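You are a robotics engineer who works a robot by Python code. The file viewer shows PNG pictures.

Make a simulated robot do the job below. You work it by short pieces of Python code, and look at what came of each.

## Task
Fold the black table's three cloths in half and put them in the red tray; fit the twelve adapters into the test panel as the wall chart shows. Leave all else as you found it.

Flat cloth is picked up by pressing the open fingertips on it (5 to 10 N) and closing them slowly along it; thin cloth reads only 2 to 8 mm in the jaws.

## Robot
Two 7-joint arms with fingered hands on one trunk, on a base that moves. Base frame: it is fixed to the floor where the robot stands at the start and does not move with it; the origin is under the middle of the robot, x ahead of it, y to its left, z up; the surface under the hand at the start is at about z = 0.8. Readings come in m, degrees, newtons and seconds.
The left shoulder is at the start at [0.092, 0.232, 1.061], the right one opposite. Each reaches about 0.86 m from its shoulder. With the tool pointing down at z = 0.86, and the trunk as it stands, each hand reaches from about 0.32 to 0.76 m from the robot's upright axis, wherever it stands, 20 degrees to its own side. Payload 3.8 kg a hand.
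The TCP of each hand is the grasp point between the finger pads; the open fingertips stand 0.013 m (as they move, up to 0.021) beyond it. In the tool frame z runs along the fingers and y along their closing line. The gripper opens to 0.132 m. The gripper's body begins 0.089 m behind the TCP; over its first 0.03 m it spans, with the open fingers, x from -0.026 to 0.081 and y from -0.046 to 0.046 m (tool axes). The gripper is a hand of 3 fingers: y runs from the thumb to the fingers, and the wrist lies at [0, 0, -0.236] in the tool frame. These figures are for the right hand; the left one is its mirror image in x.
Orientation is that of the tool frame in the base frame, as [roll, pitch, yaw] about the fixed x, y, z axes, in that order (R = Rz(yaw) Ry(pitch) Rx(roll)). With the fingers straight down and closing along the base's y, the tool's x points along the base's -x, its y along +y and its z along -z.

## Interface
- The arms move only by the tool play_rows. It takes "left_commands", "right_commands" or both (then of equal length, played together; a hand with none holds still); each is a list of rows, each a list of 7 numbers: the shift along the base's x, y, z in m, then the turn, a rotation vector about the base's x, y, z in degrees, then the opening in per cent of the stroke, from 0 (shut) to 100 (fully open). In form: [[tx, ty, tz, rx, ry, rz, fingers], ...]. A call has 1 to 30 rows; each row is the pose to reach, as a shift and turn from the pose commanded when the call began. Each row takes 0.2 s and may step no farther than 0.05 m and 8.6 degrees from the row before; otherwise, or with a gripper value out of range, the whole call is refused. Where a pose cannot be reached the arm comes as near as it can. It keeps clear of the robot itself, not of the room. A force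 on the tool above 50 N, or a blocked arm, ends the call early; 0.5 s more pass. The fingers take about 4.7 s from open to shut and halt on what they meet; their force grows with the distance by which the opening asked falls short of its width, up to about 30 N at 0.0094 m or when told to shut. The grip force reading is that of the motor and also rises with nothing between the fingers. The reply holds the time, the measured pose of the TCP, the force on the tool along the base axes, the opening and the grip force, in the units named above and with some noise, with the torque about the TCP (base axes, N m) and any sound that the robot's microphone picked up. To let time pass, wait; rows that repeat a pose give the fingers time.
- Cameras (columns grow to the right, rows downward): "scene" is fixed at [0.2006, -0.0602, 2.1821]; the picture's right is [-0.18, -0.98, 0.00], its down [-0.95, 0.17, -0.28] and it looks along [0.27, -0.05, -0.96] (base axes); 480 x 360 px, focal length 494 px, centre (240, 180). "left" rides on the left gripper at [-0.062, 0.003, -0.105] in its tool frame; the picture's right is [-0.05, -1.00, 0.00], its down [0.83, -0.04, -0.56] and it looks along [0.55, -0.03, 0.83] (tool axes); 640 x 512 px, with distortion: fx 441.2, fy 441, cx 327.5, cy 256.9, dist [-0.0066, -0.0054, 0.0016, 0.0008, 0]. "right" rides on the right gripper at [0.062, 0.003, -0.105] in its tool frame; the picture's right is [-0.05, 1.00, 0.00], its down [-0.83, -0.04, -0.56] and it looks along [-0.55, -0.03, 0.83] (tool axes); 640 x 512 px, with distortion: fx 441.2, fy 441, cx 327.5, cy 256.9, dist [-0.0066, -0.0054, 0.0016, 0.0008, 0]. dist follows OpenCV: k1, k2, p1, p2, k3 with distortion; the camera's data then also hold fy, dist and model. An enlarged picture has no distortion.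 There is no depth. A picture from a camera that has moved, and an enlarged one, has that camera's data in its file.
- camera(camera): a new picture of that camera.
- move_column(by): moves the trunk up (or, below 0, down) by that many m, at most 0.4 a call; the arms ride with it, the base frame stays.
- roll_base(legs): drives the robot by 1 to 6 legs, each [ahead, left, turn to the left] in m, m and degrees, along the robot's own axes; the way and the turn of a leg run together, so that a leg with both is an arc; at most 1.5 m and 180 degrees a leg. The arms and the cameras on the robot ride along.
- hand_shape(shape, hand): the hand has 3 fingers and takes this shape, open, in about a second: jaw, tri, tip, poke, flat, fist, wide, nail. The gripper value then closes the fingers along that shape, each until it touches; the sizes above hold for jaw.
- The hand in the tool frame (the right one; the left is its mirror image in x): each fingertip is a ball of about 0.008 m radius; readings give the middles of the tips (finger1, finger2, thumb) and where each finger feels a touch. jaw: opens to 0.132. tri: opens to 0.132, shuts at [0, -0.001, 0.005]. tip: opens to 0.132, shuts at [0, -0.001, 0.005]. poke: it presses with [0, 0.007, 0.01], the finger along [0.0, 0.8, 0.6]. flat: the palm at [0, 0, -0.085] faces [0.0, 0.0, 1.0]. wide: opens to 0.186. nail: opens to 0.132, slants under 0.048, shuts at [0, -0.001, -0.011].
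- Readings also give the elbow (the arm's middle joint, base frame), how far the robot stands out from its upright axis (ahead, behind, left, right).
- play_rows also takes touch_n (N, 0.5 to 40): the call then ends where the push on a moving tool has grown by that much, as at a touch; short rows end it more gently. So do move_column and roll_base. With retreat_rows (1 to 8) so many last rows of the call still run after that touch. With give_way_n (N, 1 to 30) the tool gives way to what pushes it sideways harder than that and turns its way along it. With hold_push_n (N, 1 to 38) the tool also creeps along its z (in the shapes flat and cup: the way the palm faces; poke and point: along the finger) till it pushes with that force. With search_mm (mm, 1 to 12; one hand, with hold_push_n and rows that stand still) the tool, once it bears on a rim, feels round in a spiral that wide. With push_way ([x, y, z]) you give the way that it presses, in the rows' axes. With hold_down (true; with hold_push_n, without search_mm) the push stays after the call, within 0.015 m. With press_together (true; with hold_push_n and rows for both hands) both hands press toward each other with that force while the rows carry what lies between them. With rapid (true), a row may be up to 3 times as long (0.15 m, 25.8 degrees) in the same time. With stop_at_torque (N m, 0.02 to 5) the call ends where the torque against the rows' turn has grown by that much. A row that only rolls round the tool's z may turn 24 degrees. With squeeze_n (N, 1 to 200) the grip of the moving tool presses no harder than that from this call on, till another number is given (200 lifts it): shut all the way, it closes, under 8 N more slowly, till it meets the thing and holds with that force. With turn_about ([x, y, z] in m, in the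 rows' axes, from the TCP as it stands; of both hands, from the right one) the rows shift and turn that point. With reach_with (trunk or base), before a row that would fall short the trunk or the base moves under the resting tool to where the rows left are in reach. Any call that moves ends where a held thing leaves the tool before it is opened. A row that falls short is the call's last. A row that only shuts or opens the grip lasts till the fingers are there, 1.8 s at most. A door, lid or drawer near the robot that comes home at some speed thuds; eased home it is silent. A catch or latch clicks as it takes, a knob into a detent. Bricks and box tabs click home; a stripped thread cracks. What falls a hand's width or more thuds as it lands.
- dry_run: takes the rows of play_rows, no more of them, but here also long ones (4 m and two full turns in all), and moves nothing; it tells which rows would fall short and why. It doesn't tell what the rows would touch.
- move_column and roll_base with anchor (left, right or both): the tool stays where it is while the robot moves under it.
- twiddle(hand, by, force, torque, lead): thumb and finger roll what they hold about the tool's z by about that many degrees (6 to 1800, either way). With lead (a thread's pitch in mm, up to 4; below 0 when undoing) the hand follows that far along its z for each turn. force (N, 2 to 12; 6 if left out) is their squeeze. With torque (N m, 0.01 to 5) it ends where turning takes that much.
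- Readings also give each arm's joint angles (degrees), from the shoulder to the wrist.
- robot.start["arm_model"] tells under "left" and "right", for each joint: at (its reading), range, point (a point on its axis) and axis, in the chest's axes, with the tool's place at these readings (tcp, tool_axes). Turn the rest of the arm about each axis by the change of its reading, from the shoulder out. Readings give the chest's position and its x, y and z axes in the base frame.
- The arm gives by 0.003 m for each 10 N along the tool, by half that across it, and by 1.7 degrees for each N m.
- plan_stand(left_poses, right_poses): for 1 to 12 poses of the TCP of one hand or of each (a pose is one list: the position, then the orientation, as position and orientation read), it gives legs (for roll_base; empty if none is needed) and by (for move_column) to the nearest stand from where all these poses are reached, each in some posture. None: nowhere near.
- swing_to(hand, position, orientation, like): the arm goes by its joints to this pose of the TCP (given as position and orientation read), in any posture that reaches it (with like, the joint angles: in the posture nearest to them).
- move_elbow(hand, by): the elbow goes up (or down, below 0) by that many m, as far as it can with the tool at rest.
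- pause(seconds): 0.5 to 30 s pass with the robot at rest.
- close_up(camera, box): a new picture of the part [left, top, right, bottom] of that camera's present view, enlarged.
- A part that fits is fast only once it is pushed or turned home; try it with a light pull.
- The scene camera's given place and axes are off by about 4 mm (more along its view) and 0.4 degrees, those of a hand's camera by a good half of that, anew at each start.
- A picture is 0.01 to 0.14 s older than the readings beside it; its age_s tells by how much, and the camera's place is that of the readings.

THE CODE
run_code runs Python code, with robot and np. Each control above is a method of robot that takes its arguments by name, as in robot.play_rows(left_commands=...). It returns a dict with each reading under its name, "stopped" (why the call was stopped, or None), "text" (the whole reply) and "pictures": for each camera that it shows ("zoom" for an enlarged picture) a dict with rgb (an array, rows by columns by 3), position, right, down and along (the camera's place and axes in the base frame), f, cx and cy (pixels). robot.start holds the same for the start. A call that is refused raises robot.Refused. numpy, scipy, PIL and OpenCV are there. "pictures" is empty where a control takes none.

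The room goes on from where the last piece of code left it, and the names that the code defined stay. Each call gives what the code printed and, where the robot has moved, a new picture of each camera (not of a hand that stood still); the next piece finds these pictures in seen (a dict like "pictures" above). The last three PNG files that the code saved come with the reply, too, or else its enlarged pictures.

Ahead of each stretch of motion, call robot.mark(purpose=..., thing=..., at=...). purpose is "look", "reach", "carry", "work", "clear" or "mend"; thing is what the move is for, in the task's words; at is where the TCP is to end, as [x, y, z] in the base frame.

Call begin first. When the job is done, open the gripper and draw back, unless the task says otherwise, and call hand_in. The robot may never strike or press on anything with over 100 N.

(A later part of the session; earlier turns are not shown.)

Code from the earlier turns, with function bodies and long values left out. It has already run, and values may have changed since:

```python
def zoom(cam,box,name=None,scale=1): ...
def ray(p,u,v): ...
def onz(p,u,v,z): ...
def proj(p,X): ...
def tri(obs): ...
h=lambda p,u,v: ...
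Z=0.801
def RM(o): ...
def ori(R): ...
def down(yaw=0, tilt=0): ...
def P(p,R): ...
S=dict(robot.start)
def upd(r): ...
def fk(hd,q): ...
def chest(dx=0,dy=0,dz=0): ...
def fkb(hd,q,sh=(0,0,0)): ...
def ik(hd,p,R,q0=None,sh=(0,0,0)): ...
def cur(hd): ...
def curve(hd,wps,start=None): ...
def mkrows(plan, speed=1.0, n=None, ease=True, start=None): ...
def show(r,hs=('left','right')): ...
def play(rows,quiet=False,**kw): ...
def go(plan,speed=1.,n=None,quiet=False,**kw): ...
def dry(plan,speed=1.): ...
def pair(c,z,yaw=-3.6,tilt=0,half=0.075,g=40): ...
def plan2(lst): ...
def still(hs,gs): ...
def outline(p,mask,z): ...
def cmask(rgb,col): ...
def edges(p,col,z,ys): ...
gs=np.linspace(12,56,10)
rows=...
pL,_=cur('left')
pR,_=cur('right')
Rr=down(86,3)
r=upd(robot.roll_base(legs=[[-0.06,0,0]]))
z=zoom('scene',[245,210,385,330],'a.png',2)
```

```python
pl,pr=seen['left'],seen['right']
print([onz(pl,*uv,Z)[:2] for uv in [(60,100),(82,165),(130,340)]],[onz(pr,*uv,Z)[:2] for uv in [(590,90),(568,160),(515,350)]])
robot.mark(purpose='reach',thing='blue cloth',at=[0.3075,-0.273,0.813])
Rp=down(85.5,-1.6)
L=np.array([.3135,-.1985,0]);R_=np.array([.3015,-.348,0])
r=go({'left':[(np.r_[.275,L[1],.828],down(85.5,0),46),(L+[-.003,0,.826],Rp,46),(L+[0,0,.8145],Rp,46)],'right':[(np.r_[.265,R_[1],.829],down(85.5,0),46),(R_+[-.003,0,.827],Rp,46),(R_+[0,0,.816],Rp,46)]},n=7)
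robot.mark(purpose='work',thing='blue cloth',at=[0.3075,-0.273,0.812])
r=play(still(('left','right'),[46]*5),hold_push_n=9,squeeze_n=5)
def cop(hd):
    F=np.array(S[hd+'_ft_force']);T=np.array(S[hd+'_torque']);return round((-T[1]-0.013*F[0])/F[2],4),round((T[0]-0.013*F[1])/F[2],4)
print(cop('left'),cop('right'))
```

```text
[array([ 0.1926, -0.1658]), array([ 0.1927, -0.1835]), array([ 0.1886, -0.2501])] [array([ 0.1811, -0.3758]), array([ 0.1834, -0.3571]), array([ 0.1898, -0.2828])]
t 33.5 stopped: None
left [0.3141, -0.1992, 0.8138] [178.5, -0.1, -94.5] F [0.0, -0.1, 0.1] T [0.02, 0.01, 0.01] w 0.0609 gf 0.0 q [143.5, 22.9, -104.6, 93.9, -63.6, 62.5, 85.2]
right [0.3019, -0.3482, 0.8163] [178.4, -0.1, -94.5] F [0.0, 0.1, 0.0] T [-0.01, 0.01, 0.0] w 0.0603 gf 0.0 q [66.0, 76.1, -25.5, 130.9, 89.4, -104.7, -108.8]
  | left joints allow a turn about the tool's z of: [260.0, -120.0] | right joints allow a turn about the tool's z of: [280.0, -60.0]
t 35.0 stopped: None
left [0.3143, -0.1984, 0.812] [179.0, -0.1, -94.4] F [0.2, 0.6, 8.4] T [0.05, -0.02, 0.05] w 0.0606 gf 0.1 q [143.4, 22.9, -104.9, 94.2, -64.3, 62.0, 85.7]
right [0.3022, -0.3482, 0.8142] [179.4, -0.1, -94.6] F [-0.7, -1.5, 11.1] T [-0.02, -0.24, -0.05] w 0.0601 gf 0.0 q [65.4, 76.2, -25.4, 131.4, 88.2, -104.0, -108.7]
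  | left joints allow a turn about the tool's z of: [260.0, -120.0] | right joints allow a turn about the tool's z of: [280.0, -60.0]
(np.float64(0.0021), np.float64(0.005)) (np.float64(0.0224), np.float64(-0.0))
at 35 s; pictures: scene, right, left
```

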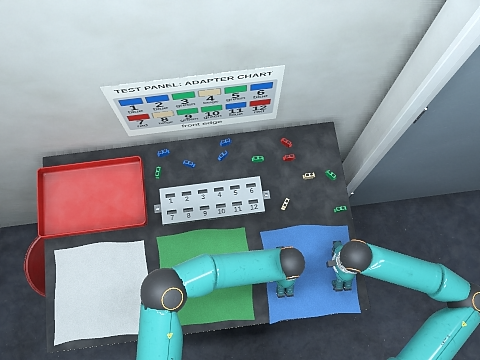

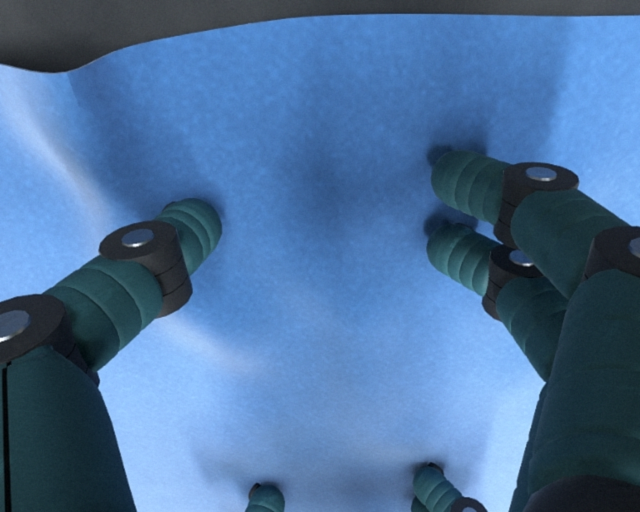

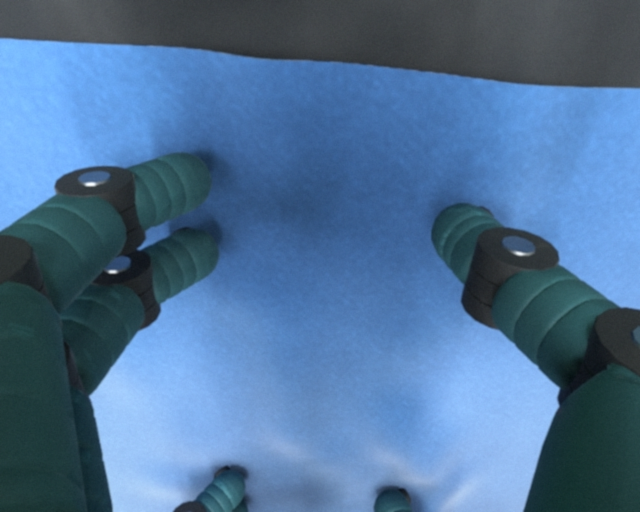

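```python
gs=np.linspace(42,0,12)
rows={'left_commands':[[0,0,0,0,0.7*min(1,(i+1)/4),0,float(g)] for i,g in enumerate(gs)],'right_commands':[[0,0,0,0,0,0,float(g)] for g in gs]}
r=play(rows,hold_push_n=9,squeeze_n=5)
print(S['left_fingertips'],S['right_fingertips'],r.get('left_mean force'),r.get('right_mean force'))
z=zoom('scene',[245,210,385,330],'a.png',2)
edges(z,'blue',Z,[-.16,-.2,-.235,-.27,-.31,-.35,-.38])
```

```text
t 36.6 stopped: stopped in row 5 (left hand): the held thing left the tool; the commanded pose is now the measured one
left [0.3164, -0.1988, 0.8126] [179.1, -0.1, -94.3] F [-0.2, -0.1, 1.9] T [0.04, -0.03, 0.02] w 0.0475 gf 4.9 q [143.5, 23.0, -104.9, 94.0, -64.3, 62.1, 85.6]
right [0.3035, -0.3481, 0.8141] [179.6, 0.0, -94.6] F [-0.3, 0.0, 0.2] T [0.0, 0.0, 0.01] w 0.0433 gf 4.8 q [65.5, 76.2, -25.4, 131.4, 88.1, -104.0, -108.7]
  | left joints allow a turn about the tool's z of: [260.0, -120.0] | right joints allow a turn about the tool's z of: [280.0, -60.0] | stopped in row 5 (left hand): the held thing left the tool; the commanded pose is now the measured one
[[-0.0123, 0.0294, 0.0047], [0.0121, 0.0273, 0.0058], [-0.0003, -0.037, 0.0041]] [[0.0122, 0.0288, 0.0042], [-0.0121, 0.0301, 0.0058], [-0.0004, -0.0282, 0.0034]] None None
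-0.16 0.1872 0.4346 mid 0.3109
-0.2 0.1871 0.433 mid 0.31
-0.235 0.1842 0.4332 mid 0.3087
-0.27 0.1815 0.4338 mid 0.3077
-0.31 0.1808 0.4279 mid 0.3044
-0.35 0.1761 0.4188 mid 0.2974
-0.38 0.1703 0.4125 mid 0.2914
y range -0.4069778963991253 -0.1383007865314434
at 37 s; pictures: scene, right, left, a.png
```

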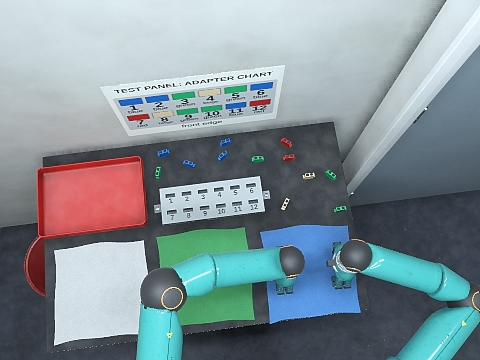

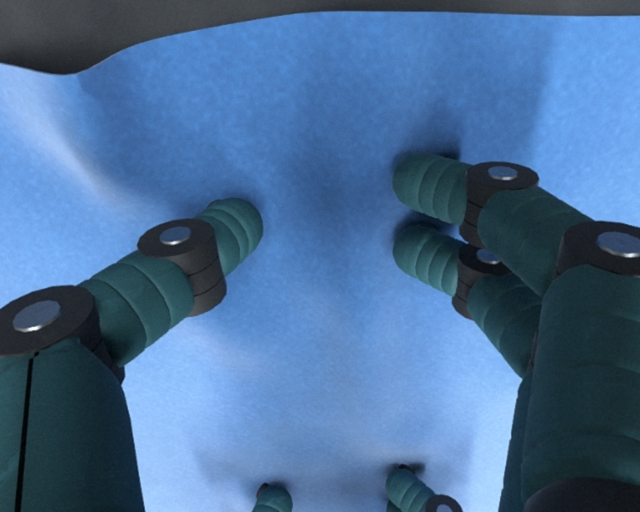

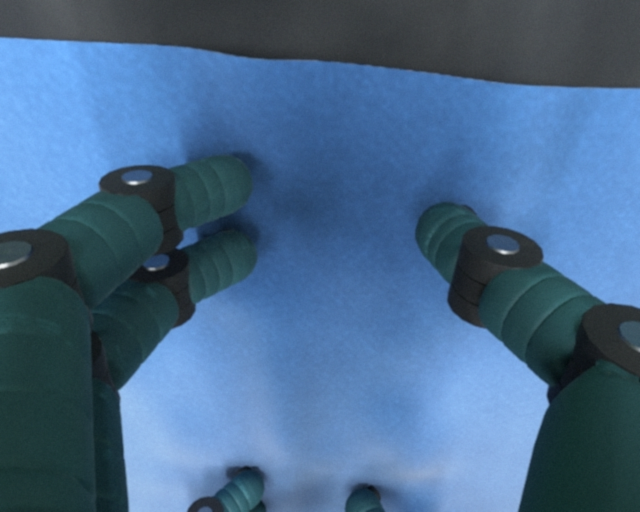

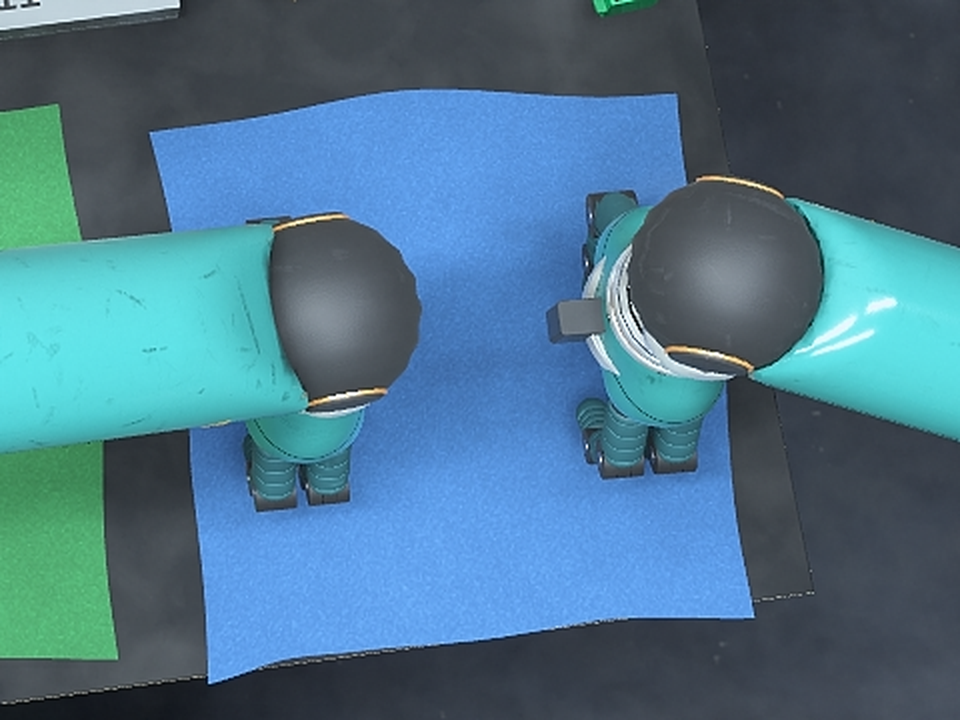

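```python
zoom('left',[200,432,400,512],'a.png');zoom('right',[240,432,440,512],'b.png')
zoom('left',[140,130,280,242],'c.png')
print(r['text'])
print([k for k in dir(robot) if not k.startswith('_')])
```

```text
time_s: 36.6
left_position: [0.3164, -0.1988, 0.8126]
left_orientation: [179.1, -0.1, -94.3]
left_ft_force: [-0.2, -0.1, 1.9]
left_torque: [0.04, -0.03, 0.02]
left_gripper_width: 0.0475
left_gripper_force: 4.9
left_shape: jaw
left_fingertips: [[-0.0123, 0.0294, 0.0047], [0.0121, 0.0273, 0.0058], [-0.0003, -0.037, 0.0041]]
left_joint angles: [143.5, 23.0, -104.9, 94.0, -64.3, 62.1, 85.6]
left_elbow: [0.295, 0.071, 1.1769]
right_position: [0.3035, -0.3481, 0.8141]
right_orientation: [179.6, 0.0, -94.6]
right_ft_force: [-0.3, 0.0, 0.2]
right_torque: [0.0, 0.0, 0.01]
right_gripper_width: 0.0433
right_gripper_force: 4.8
right_shape: jaw
right_fingertips: [[0.0122, 0.0288, 0.0042], [-0.0121, 0.0301, 0.0058], [-0.0004, -0.0282, 0.0034]]
right_joint angles: [65.5, 76.2, -25.4, 131.4, 88.1, -104.0, -108.7]
right_elbow: [0.1631, -0.6021, 0.981]
left joints allow a turn about the tool's z of: [260.0, -120.0]
right joints allow a turn about the tool's z of: [280.0, -60.0]
trunk travel left (down, up): [-0.346, 0.135]
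robot x, y, heading: [-0.0869, -0.09, 0.3]
stands out: [0.48, 0.28, 0.3, 0.58]
chest position: [-0.0434, -0.0905, 1.0453]
chest axes: [[0.8715, 0.0018, -0.4903], [-0.002, 1.0, 0.0], [0.4903, 0.001, 0.8715]]
stopped in row 5 (left hand): the held thing left the tool; the commanded pose is now the measured one
['Refused', 'start']
at 37 s; pictures: a.png, b.png, c.png
```

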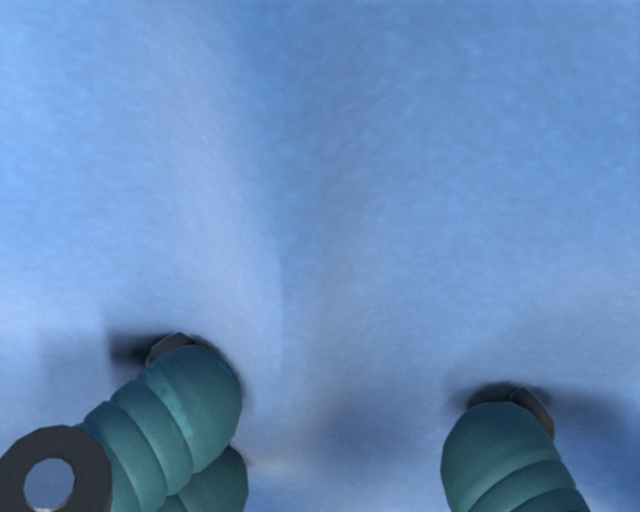

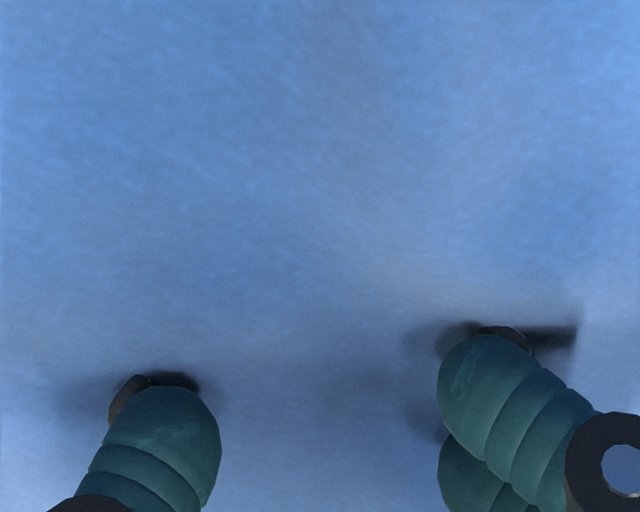

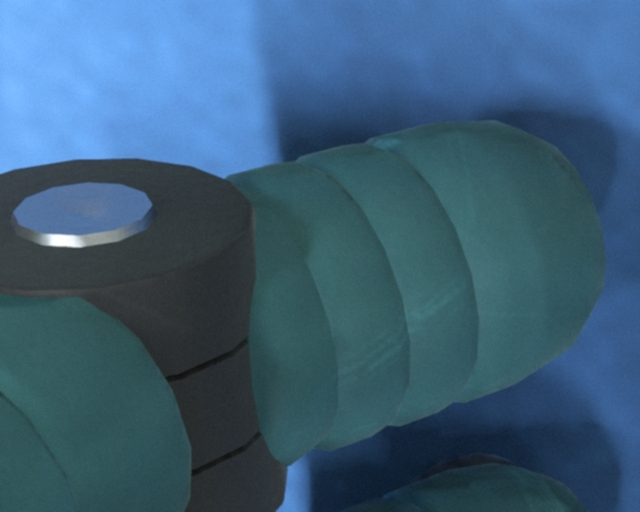

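```python
robot.mark(purpose='work',thing='blue cloth',at=[0.33,-0.273,0.814])
def rr(t0,g):
    return [[0,0,0.001,0,-t0,0,g]]*3+[[x,0,0.001,0,-t0,0,g] for x in np.linspace(.003,.02,6)]
r=play({'left_commands':rr(2.4,36),'right_commands':rr(2.0,36)},hold_push_n=5,squeeze_n=12)
print(S['left_fingertips'],S['right_fingertips'],r.get('left_mean force'),r.get('right_mean force'))
z=zoom('scene',[245,210,385,330],'a.png',2)
edges(z,'blue',Z,[-.16,-.2,-.235,-.27,-.31,-.35,-.38])
```

```text
t 39.6 stopped: None
left [0.3344, -0.1991, 0.8133] [-179.3, 0.2, -94.3] F [-4.0, 0.1, 6.0] T [0.09, 0.25, 0.06] w 0.0468 gf 0.1 q [143.2, 22.6, -105.4, 91.5, -65.1, 62.7, 84.0]
right [0.3236, -0.3486, 0.8153] [-178.7, 0.1, -94.5] F [-1.1, -1.5, 3.8] T [0.0, 0.11, 0.07] w 0.0454 gf 0.0 q [67.0, 75.1, -26.3, 128.7, 85.8, -103.9, -110.9]
  | left joints allow a turn about the tool's z of: [260.0, -120.0] | right joints allow a turn about the tool's z of: [280.0, -60.0]
[[-0.0119, 0.0351, 0.0059], [0.012, 0.0297, 0.0051], [0.0003, -0.0314, 0.0038]] [[0.0119, 0.0308, 0.0056], [-0.012, 0.0308, 0.0051], [-0.0003, -0.0322, 0.0041]] None None
-0.16 0.1959 0.4385 mid 0.3172
-0.2 0.1985 0.4349 mid 0.3167
-0.235 0.1966 0.4336 mid 0.3151
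-0.27 0.1945 0.433 mid 0.3138
-0.31 0.1957 0.4268 mid 0.3112
-0.35 0.193 0.4169 mid 0.305
-0.38 0.1889 0.4105 mid 0.2997
y range -0.4065273277033666 -0.14204961325890156
at 40 s; pictures: scene, right, left, a.png
```

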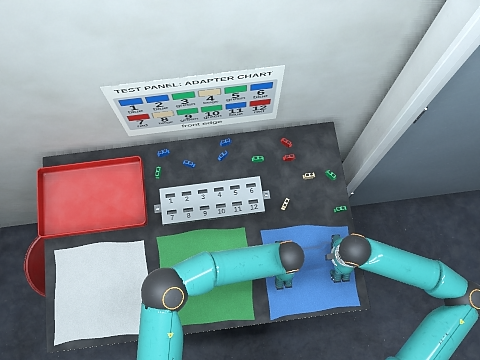

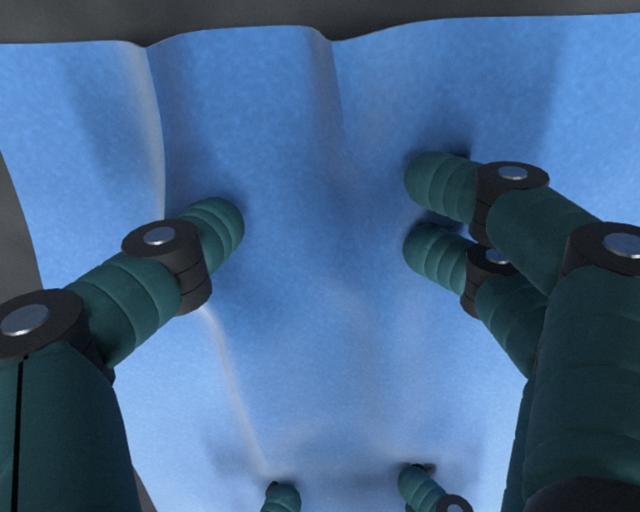

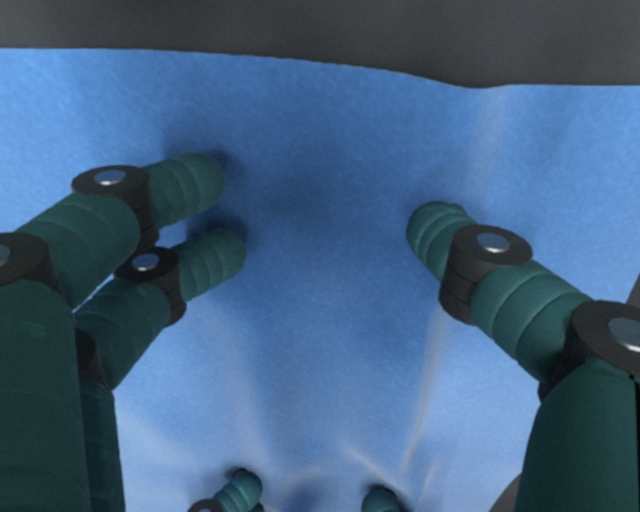

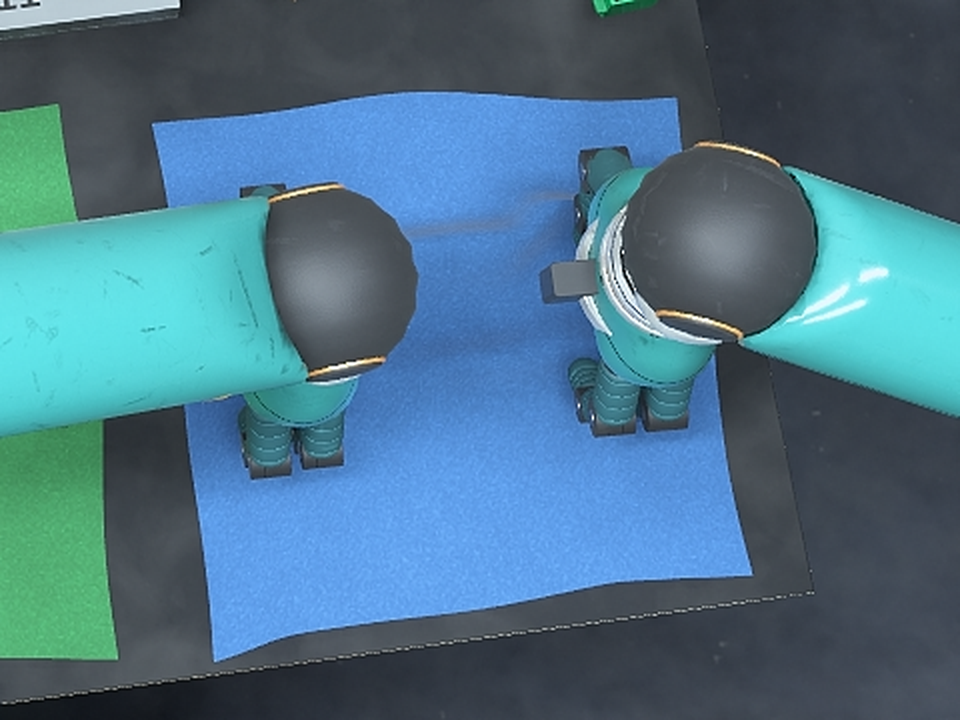

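```python
def rr(t0,g):
    return [[0,0,0,0,t0,0,g]]*4+[[0,0,0,0,t0,0,float(x)] for x in np.linspace(g-3,0,10)]
r=play({'left_commands':rr(2.2,36),'right_commands':rr(2.2,35)},hold_push_n=8,squeeze_n=12)
print(S['left_fingertips'],S['right_fingertips'],r.get('left_mean force'),r.get('right_mean force'))
z=zoom('scene',[245,210,385,330],'a.png',2)
edges(z,'blue',Z,[-.16,-.2,-.235,-.27,-.31,-.35,-.38])
```

```text
t 41.8 stopped: stopped in row 6 (right hand): the held thing left the tool; the commanded pose is now the measured one
left [0.3361, -0.1989, 0.8115] [178.8, -0.2, -94.1] F [-0.1, 0.0, 0.1] T [0.0, 0.0, 0.0] w 0.0272 gf 12.3 q [141.9, 22.9, -104.7, 89.9, -63.8, 63.7, 82.0]
right [0.3235, -0.3485, 0.8144] [179.2, -0.1, -94.5] F [-0.3, -0.2, 6.6] T [0.01, 0.02, -0.02] w 0.0357 gf 0.2 q [67.8, 74.4, -27.0, 127.0, 87.2, -104.9, -111.4]
  | left joints allow a turn about the tool's z of: [260.0, -130.0] | right joints allow a turn about the tool's z of: [280.0, -60.0] | stopped in row 6 (right hand): the held thing left the tool; the commanded pose is now the measured one
[[-0.0119, 0.0147, 0.0019], [0.0123, 0.0196, 0.0036], [0.0003, -0.0146, 0.0007]] [[0.0118, 0.0271, 0.0048], [-0.0122, 0.0249, 0.0051], [-0.0001, -0.026, 0.0041]] [-0.95, 0.68, 6.79] [-1.6, -0.9, 6.0]
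-0.16 0.2022 0.4354 mid 0.3188
-0.2 0.2063 0.4333 mid 0.3198
-0.235 0.2037 0.4331 mid 0.3184
-0.27 0.2023 0.433 mid 0.3177
-0.31 0.2033 0.4268 mid 0.3151
-0.35 0.2027 0.4169 mid 0.3098
-0.38 0.1996 0.4105 mid 0.3051
y range -0.4065273277033666 -0.1440967619618448
at 42 s; pictures: scene, right, left, a.png
```

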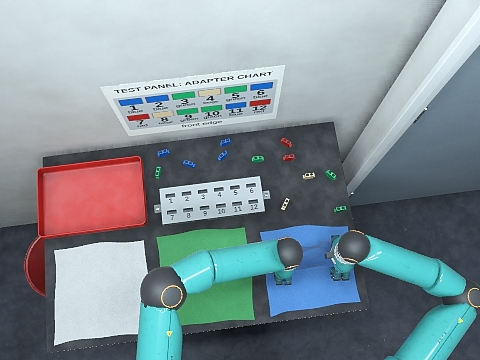

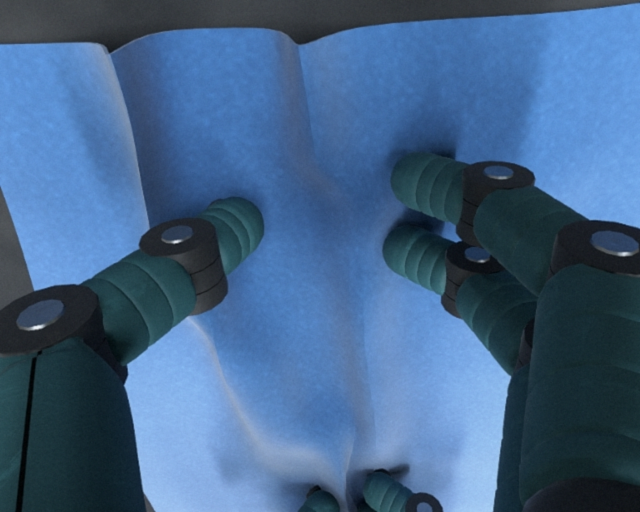

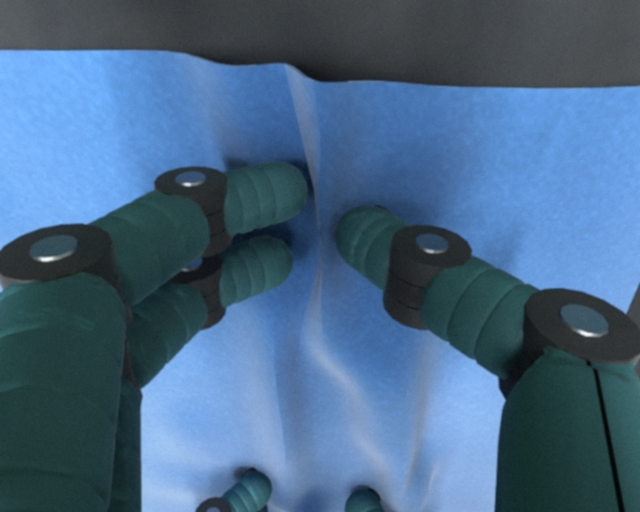

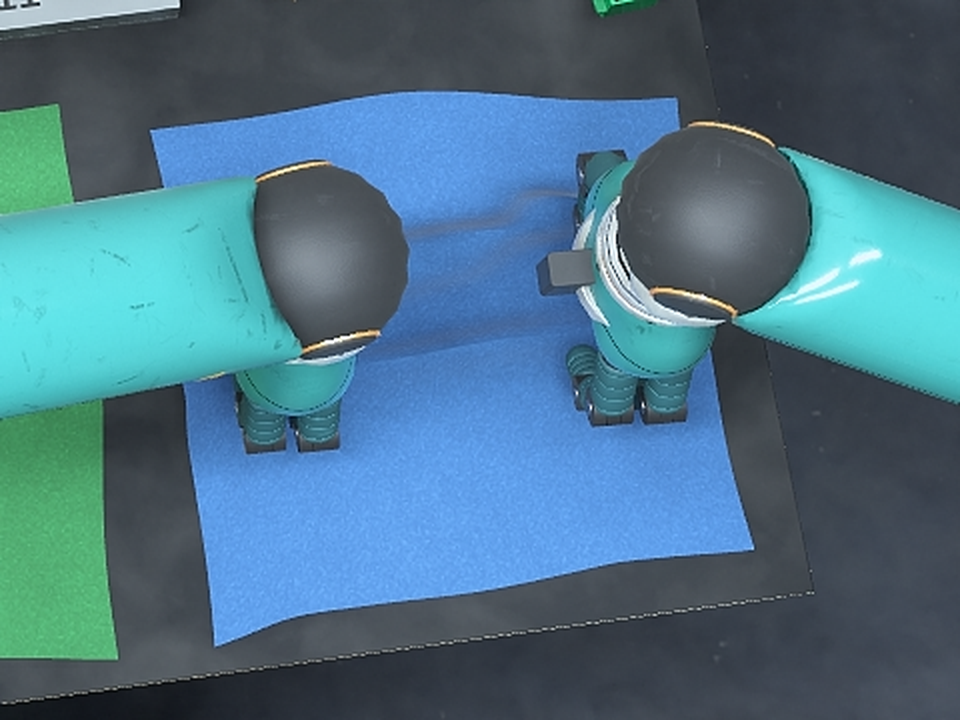

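```python
pL,_=cur('left');pR,_=cur('right')
r=go({'left':[([.333,-.199,.818],down(85.5,-2),27),([.326,-.199,.818],down(85.5,-3.3),27),([.326,-.199,.8135],down(85.5,-3.3),27)]},n=4)
def rr(t0,g):
    return [[0,0,0,0,t0,0,g]]*5+[[0,0,0,0,t0,0,float(x)] for x in np.linspace(g-3,0,8)]
r=play({'left_commands':rr(0,27),'right_commands':rr(2.0,27)},hold_push_n=15,squeeze_n=10)
print(S['left_fingertips'],S['right_fingertips'],r.get('left_mean force'),r.get('right_mean force'))
z=zoom('scene',[245,210,385,330],'a.png',2)
edges(z,'blue',Z,[-.16,-.2,-.235,-.27,-.31,-.35,-.38])
```

```text
t 44.3 stopped: None
left [0.3256, -0.1989, 0.8136] [176.9, 0.0, -94.5] F [0.1, -0.3, 0.2] T [0.04, 0.01, 0.01] w 0.0361 gf 0.1 q [141.6, 22.9, -103.8, 90.1, -62.3, 64.8, 81.3]
  | left joints allow a turn about the tool's z of: [260.0, -130.0]
t 47.6 stopped: None
left [0.3316, -0.2, 0.8103] [178.0, -0.3, -94.4] F [9.3, -0.4, 15.4] T [0.02, -0.33, -0.01] w 0.0174 gf 9.5 q [141.5, 22.7, -104.2, 89.9, -63.5, 64.1, 81.8]
right [0.3274, -0.3487, 0.8128] [178.6, -0.3, -94.6] F [7.1, -0.3, 13.2] T [-0.08, -0.29, 0.01] w 0.0176 gf 10.1 q [68.3, 73.8, -27.6, 125.7, 87.0, -105.4, -112.0]
  | left_touch: [-, -, [-0.0028, -0.0158, 0.0122]] | left joints allow a turn about the tool's z of: [260.0, -130.0] | right joints allow a turn about the tool's z of: [280.0, -60.0]
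[[-0.0114, 0.0101, 0.0028], [0.0121, 0.0097, 0.0031], [0.0007, -0.0146, 0.0018]] [[0.0121, 0.0102, 0.0035], [-0.0116, 0.0109, 0.003], [0.0004, -0.0146, 0.0025]] [5.68, 0.56, 14.29] [6.7, -0.35, 13.63]
-0.16 0.2221 0.4292 mid 0.3256
-0.2 0.2246 0.4286 mid 0.3266
-0.235 0.2215 0.4301 mid 0.3258
-0.27 0.2194 0.4312 mid 0.3253
-0.31 0.2197 0.4259 mid 0.3228
-0.35 0.2186 0.4169 mid 0.3177
-0.38 0.2145 0.4105 mid 0.3125
y range -0.406752569223202 -0.14334527566622612
at 48 s; pictures: scene, right, left, a.png
```

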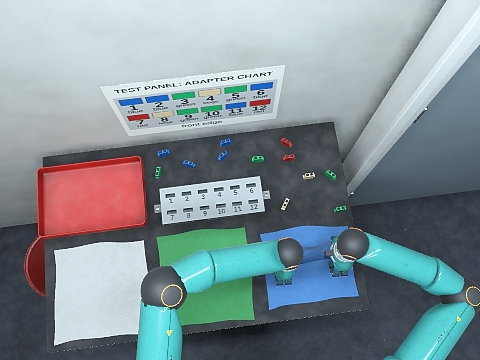

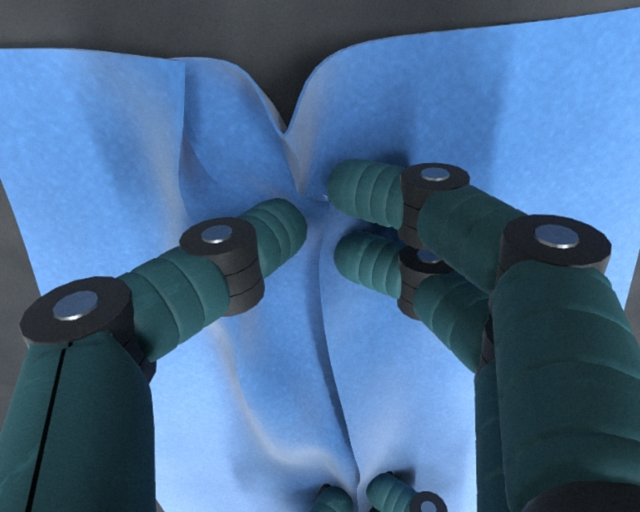

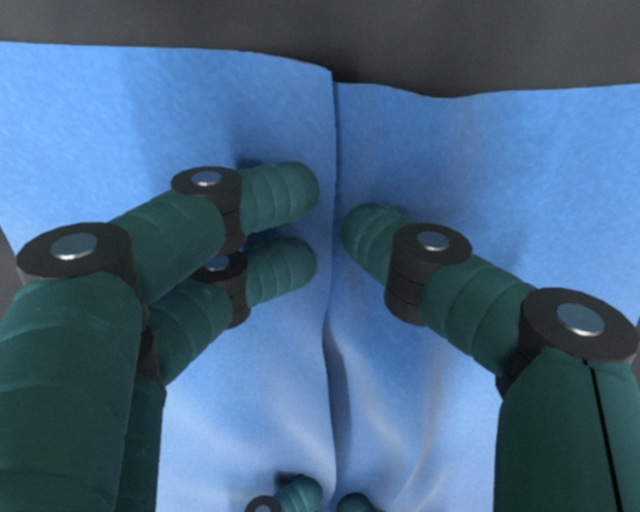

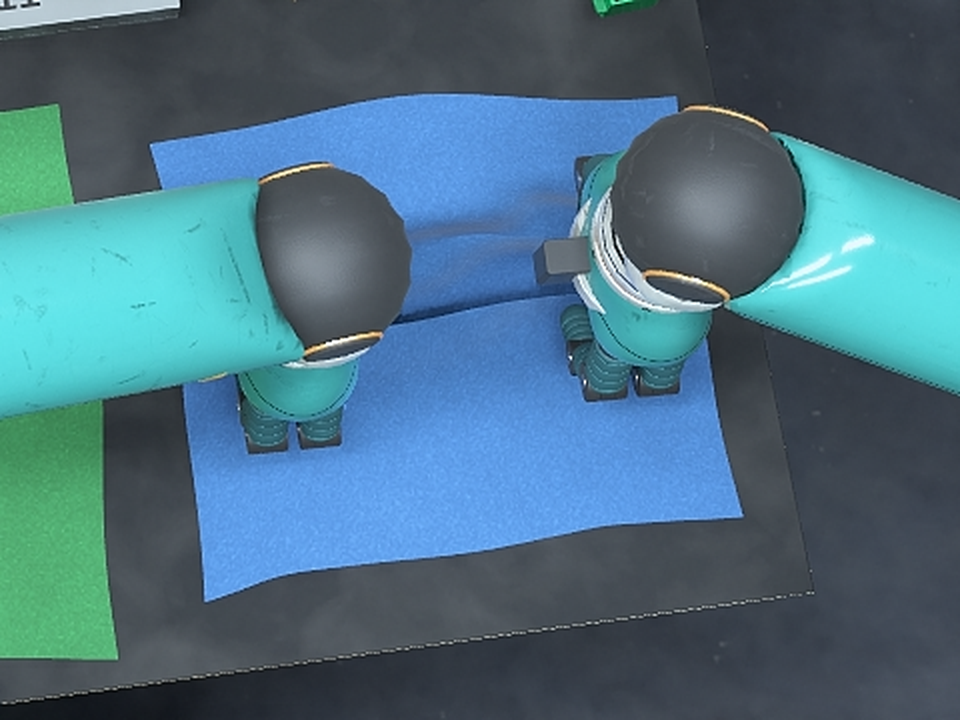

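```python
r=play(still(('left','right'),[0]*4),hold_push_n=5,squeeze_n=15)
print(S['left_fingertips'],S['right_fingertips'])
```

```text
t 49.4 stopped: None
left [0.3261, -0.2003, 0.8107] [176.9, -0.1, -94.5] F [-0.5, -0.6, 5.7] T [0.05, -0.02, 0.03] w 0.0081 gf 14.7 q [141.3, 22.6, -103.9, 89.9, -62.6, 64.6, 81.5]
right [0.324, -0.3483, 0.8127] [177.4, -0.2, -94.6] F [3.2, -0.9, 6.5] T [0.02, -0.02, 0.0] w 0.0088 gf 15.0 q [68.4, 73.6, -27.7, 125.2, 88.1, -105.9, -112.1]
  | left joints allow a turn about the tool's z of: [260.0, -130.0] | right joints allow a turn about the tool's z of: [280.0, -60.0]
[[-0.0123, 0.0082, 0.0026], [0.0118, 0.007, 0.0034], [0.0009, -0.0081, 0.0016]] [[0.0119, 0.0058, 0.0022], [-0.0121, 0.0066, 0.0028], [-0.001, -0.008, 0.0004]]
at 49 s; pictures: scene, right, left
```

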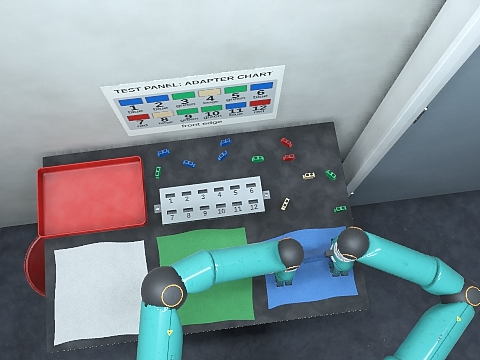

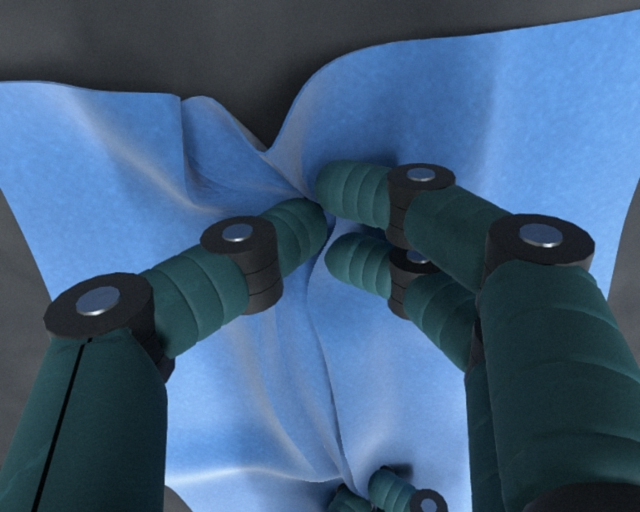

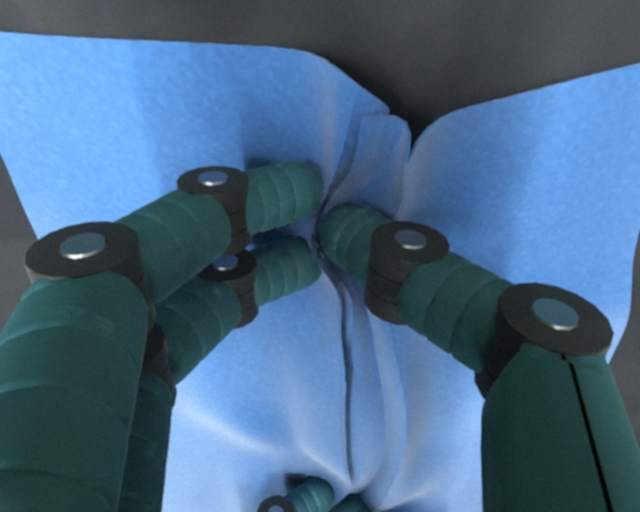

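```python
robot.mark(purpose='work',thing='blue cloth',at=[0.33,-0.274,0.95])
pL,RL=cur('left');pR,RR_=cur('right')
r=go({'left':[(pL+[0,0,.02],RL,0),(pL+[0.002,0.002,.07],down(86,0),0)],'right':[(pR+[0,0,.018],RR_,0),(pR+[0,-0.002,.068],down(86,0),0)]},n=6)
z=zoom('scene',[245,210,385,330],'a.png',2)
```

```text
t 51.2 stopped: None
left [0.3275, -0.198, 0.8779] [180.0, -0.1, -94.3] F [-0.3, -2.8, 0.1] T [-0.03, -0.04, -0.01] w 0.0064 gf 15.1 q [147.8, 26.3, -100.6, 91.9, -60.0, 69.2, 82.3]
right [0.3225, -0.3504, 0.878] [179.8, -0.1, -93.9] F [0.0, 3.0, -0.2] T [-0.01, -0.01, 0.0] w 0.0028 gf 14.8 q [82.4, 82.9, -34.1, 126.7, 99.0, -102.8, -110.8]
  | left joints allow a turn about the tool's z of: [260.0, -110.0] | right joints allow a turn about the tool's z of: [280.0, -60.0]
at 51 s; pictures: scene, right, left, a.png
```

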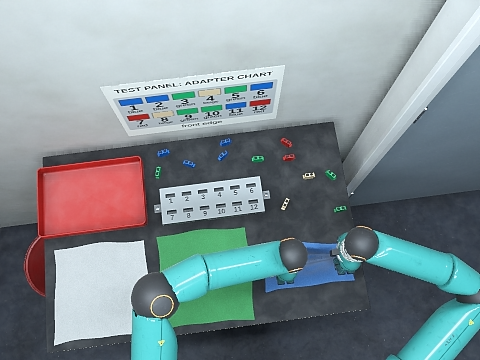

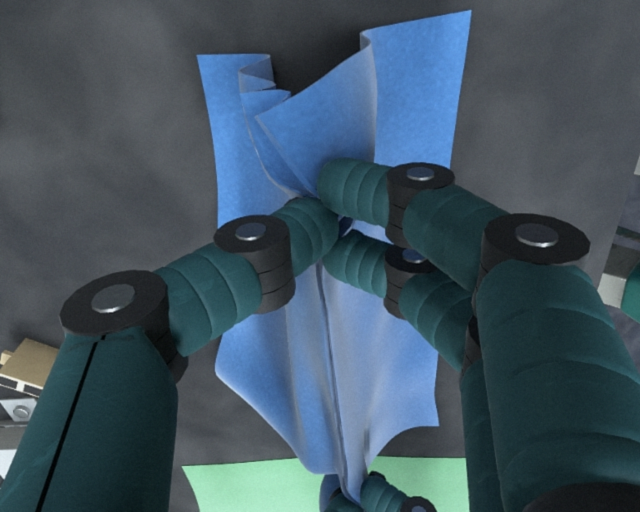

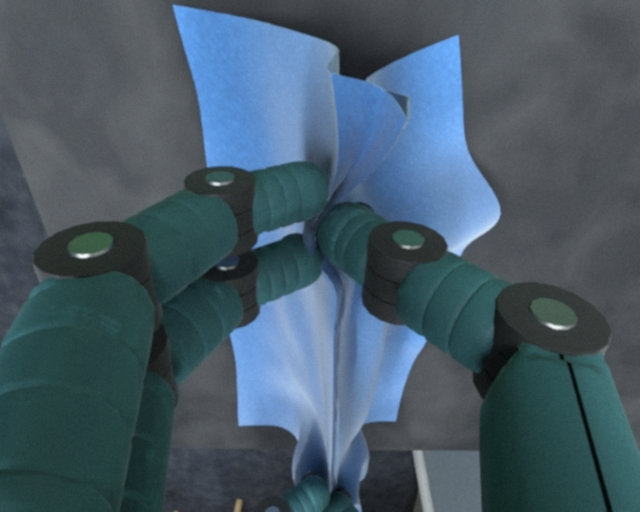

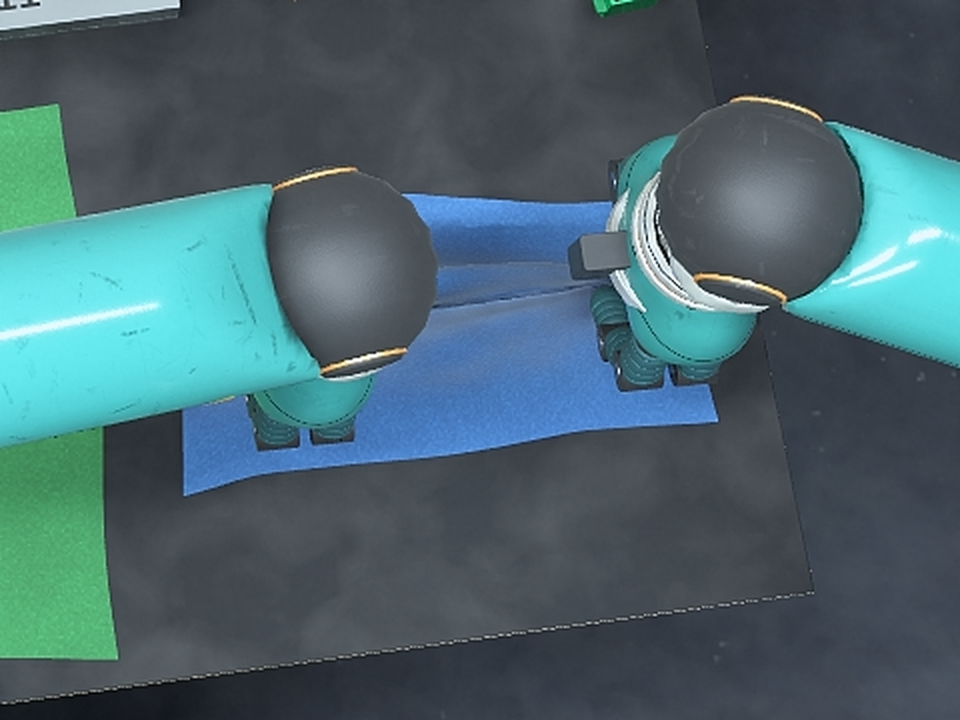

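```python
robot.mark(purpose='carry',thing='blue cloth',at=[0.37,-0.274,0.97])
r=go(plan2([pair((0.335,-0.274),0.93,yaw=-3.6,tilt=3,half=0.0745,g=0),pair((0.37,-0.274),0.975,yaw=-3.4,tilt=12,half=0.0745,g=0)]),n=6)
print(S['robot x, y, heading'])
for by in (0.17,0.2):
  for nm,x,y,z,t in [('tray hi',.69,.29,.94,25),('tray lo',.56,.29,.825,25),('white',.36,.295,.81,0),('green',.345,.012,.81,0)]:
    o=[]
    for hd,s in(('left',1),('right',-1)):
        q,e=ik(hd,np.array([x,y+s*.075,z]),down(86.4,t),sh=(0.07,by+.09,0));o.append((q.round().astype(int).tolist(),round(e,1)))
    print(by,nm,o)
```

```text
t 53.2 stopped: None
left [0.375, -0.199, 0.9745] [-168.1, 0.7, -93.1] F [-0.3, -1.6, -0.1] T [0.06, -0.01, 0.02] w 0.0063 gf 14.6 q [154.7, 28.8, -96.2, 86.5, -64.7, 77.6, 81.5]
right [0.3658, -0.3485, 0.9753] [-168.1, 0.8, -93.3] F [-0.2, 1.4, -0.3] T [-0.02, -0.05, -0.01] w 0.0028 gf 14.9 q [100.1, 85.6, -37.8, 122.0, 100.3, -104.3, -113.4]
  | left joints allow a turn about the tool's z of: [260.0, -100.0] | right joints allow a turn about the tool's z of: [280.0, -60.0]
[-0.0868, -0.09, 0.3]
0.17 tray hi [([139, 59, -107, 75, -80, 63, 41], np.float64(0.0)), ([126, 21, -66, 46, 68, -86, -125], np.float64(0.0))]
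0.17 tray lo [([137, 70, -115, 114, -104, 54, 74], np.float64(0.0)), ([109, 30, -66, 91, 58, -93, -95], np.float64(0.0))]
0.17 white [([140, 80, -115, 136, -84, 64, 74], np.float64(0.0)), ([105, 29, -63, 110, 82, -102, -74], np.float64(0.0))]
0.17 green [([143, 27, -102, 107, -71, 61, 97], np.float64(0.0)), ([81, 84, -47, 139, 91, -91, -101], np.float64(0.0))]
0.2 tray hi [([140, 55, -107, 74, -80, 63, 43], np.float64(0.0)), ([124, 27, -64, 53, 68, -87, -124], np.float64(0.0))]
0.2 tray lo [([137, 66, -114, 113, -104, 55, 78], np.float64(0.0)), ([107, 35, -65, 96, 58, -93, -96], np.float64(0.0))]
0.2 white [([140, 73, -114, 135, -83, 63, 79], np.float64(0.0)), ([104, 33, -62, 115, 83, -102, -75], np.float64(0.0))]
0.2 green [([143, 22, -101, 101, -70, 62, 96], np.float64(0.0)), ([79, 91, -47, 138, 92, -86, -108], np.float64(0.0))]
at 53 s; pictures: scene, right, left
```

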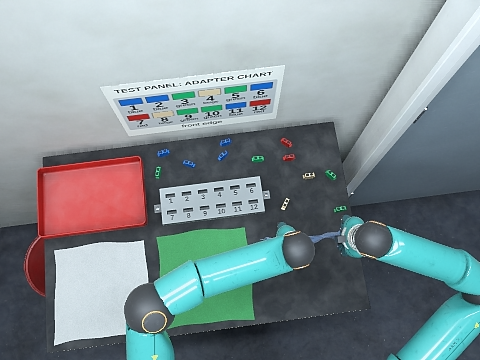

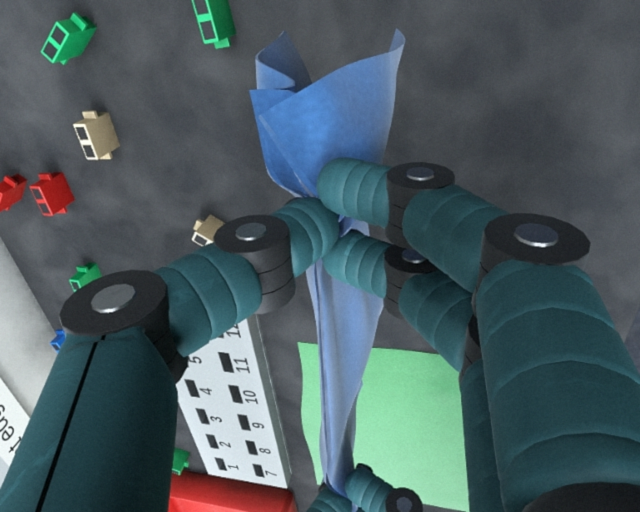

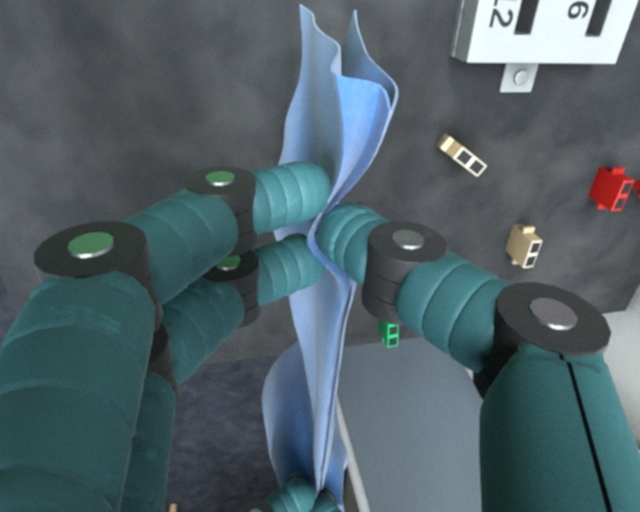

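```python
V2=dict(seen)
robot.mark(purpose='carry',thing='blue cloth',at=[0.68,0.289,0.955])
r=upd(robot.roll_base(legs=[[0.067,0.275,0]]));show(r);print(r['robot x, y, heading'])
V3=dict(r['pictures'])
pl_=plan2([pair((0.56,0.2),0.985,yaw=-3.3,tilt=20,half=0.0745,g=0),pair((0.675,0.286),0.975,yaw=-3.3,tilt=25,half=0.0745,g=0)])
dry(pl_,0.8)
```

```text
t 56.2 stopped: None
left [0.4401, 0.0753, 0.9746] [-168.1, 0.6, -93.2] F [-0.1, -1.4, 0.2] T [0.02, 0.01, 0.0] w 0.0063 gf 15.1 q [154.7, 28.8, -96.2, 86.6, -64.6, 77.5, 81.5]
right [0.4314, -0.0742, 0.9756] [-168.1, 0.7, -93.3] F [-0.1, 1.4, 0.0] T [-0.01, -0.03, 0.0] w 0.0028 gf 14.8 q [100.1, 85.6, -37.8, 122.1, 100.3, -104.3, -113.4]
[-0.0271, 0.1833, 0.1]
13 every row is in reach
left fingertips at the last pose, as now bent (base frame): [[0.675, 0.371, 0.97], [0.674, 0.347, 0.968], [0.686, 0.359, 0.977]]
right fingertips at the last pose, as now bent (base frame): [[0.665, 0.199, 0.968], [0.666, 0.223, 0.968], [0.676, 0.21, 0.975]]
at 56 s; pictures: scene, right, left
```

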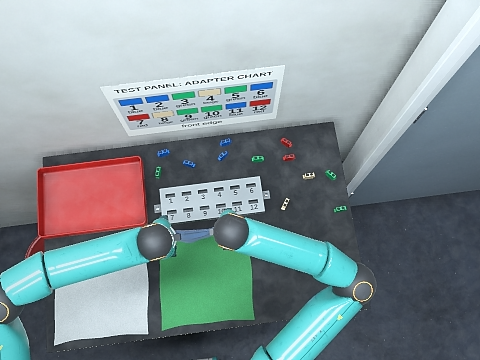

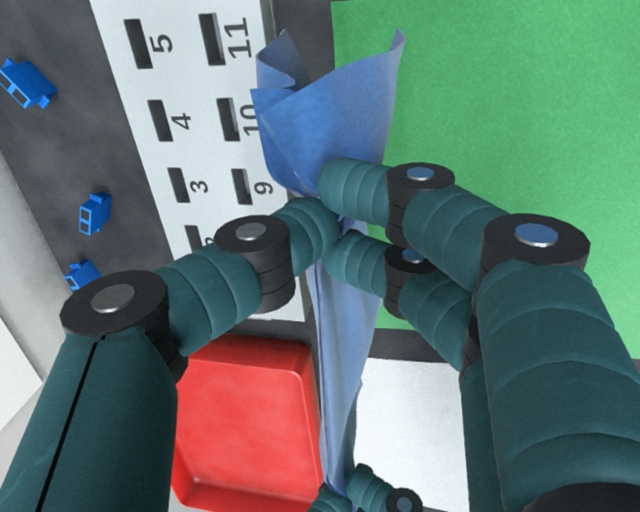

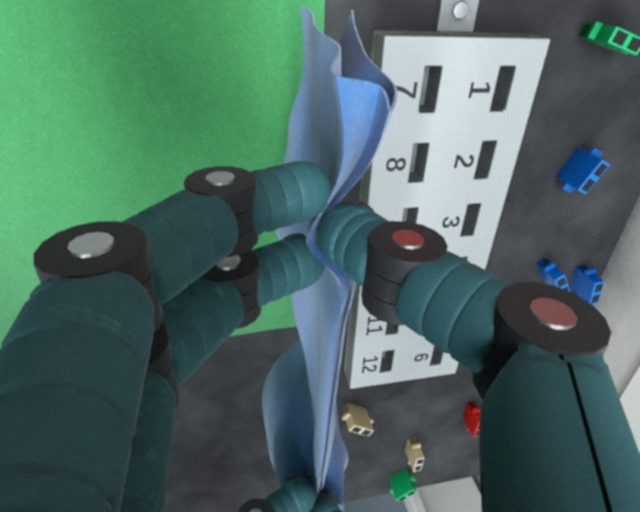

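```python
print(S['chest position'])
CAL=[('left',zoom('left',[370,0,570,160]),dict(S)),('left',zoom('left',[350,100,550,260]),dict(S)),('left',zoom('left',[320,290,480,418]),dict(S)),('right',zoom('right',[90,0,290,160]),dict(S)),('right',zoom('right',[120,100,280,228]),dict(S))]
r=go(pl_,0.8)
z=zoom('scene',[20,140,170,252],'a.png',2)
```

```text
[0.0226, 0.1841, 1.0455]
t 60.3 stopped: None
left [0.6787, 0.3586, 0.9745] [-155.1, 1.5, -92.9] F [-0.3, -2.8, -0.1] T [0.04, 0.01, 0.02] w 0.006 gf 15.3 q [141.5, 57.5, -103.7, 74.0, -79.7, 68.2, 41.6]
right [0.6701, 0.2103, 0.9748] [-155.2, 1.3, -93.0] F [-0.2, 2.6, -0.2] T [0.0, -0.08, 0.0] w 0.0028 gf 14.8 q [128.6, 26.4, -66.7, 53.1, 72.0, -89.4, -123.1]
  | left joints allow a turn about the tool's z of: [210.0, -130.0] | right joints allow a turn about the tool's z of: [330.0, -50.0]
at 60 s; pictures: scene, right, left, a.png
```

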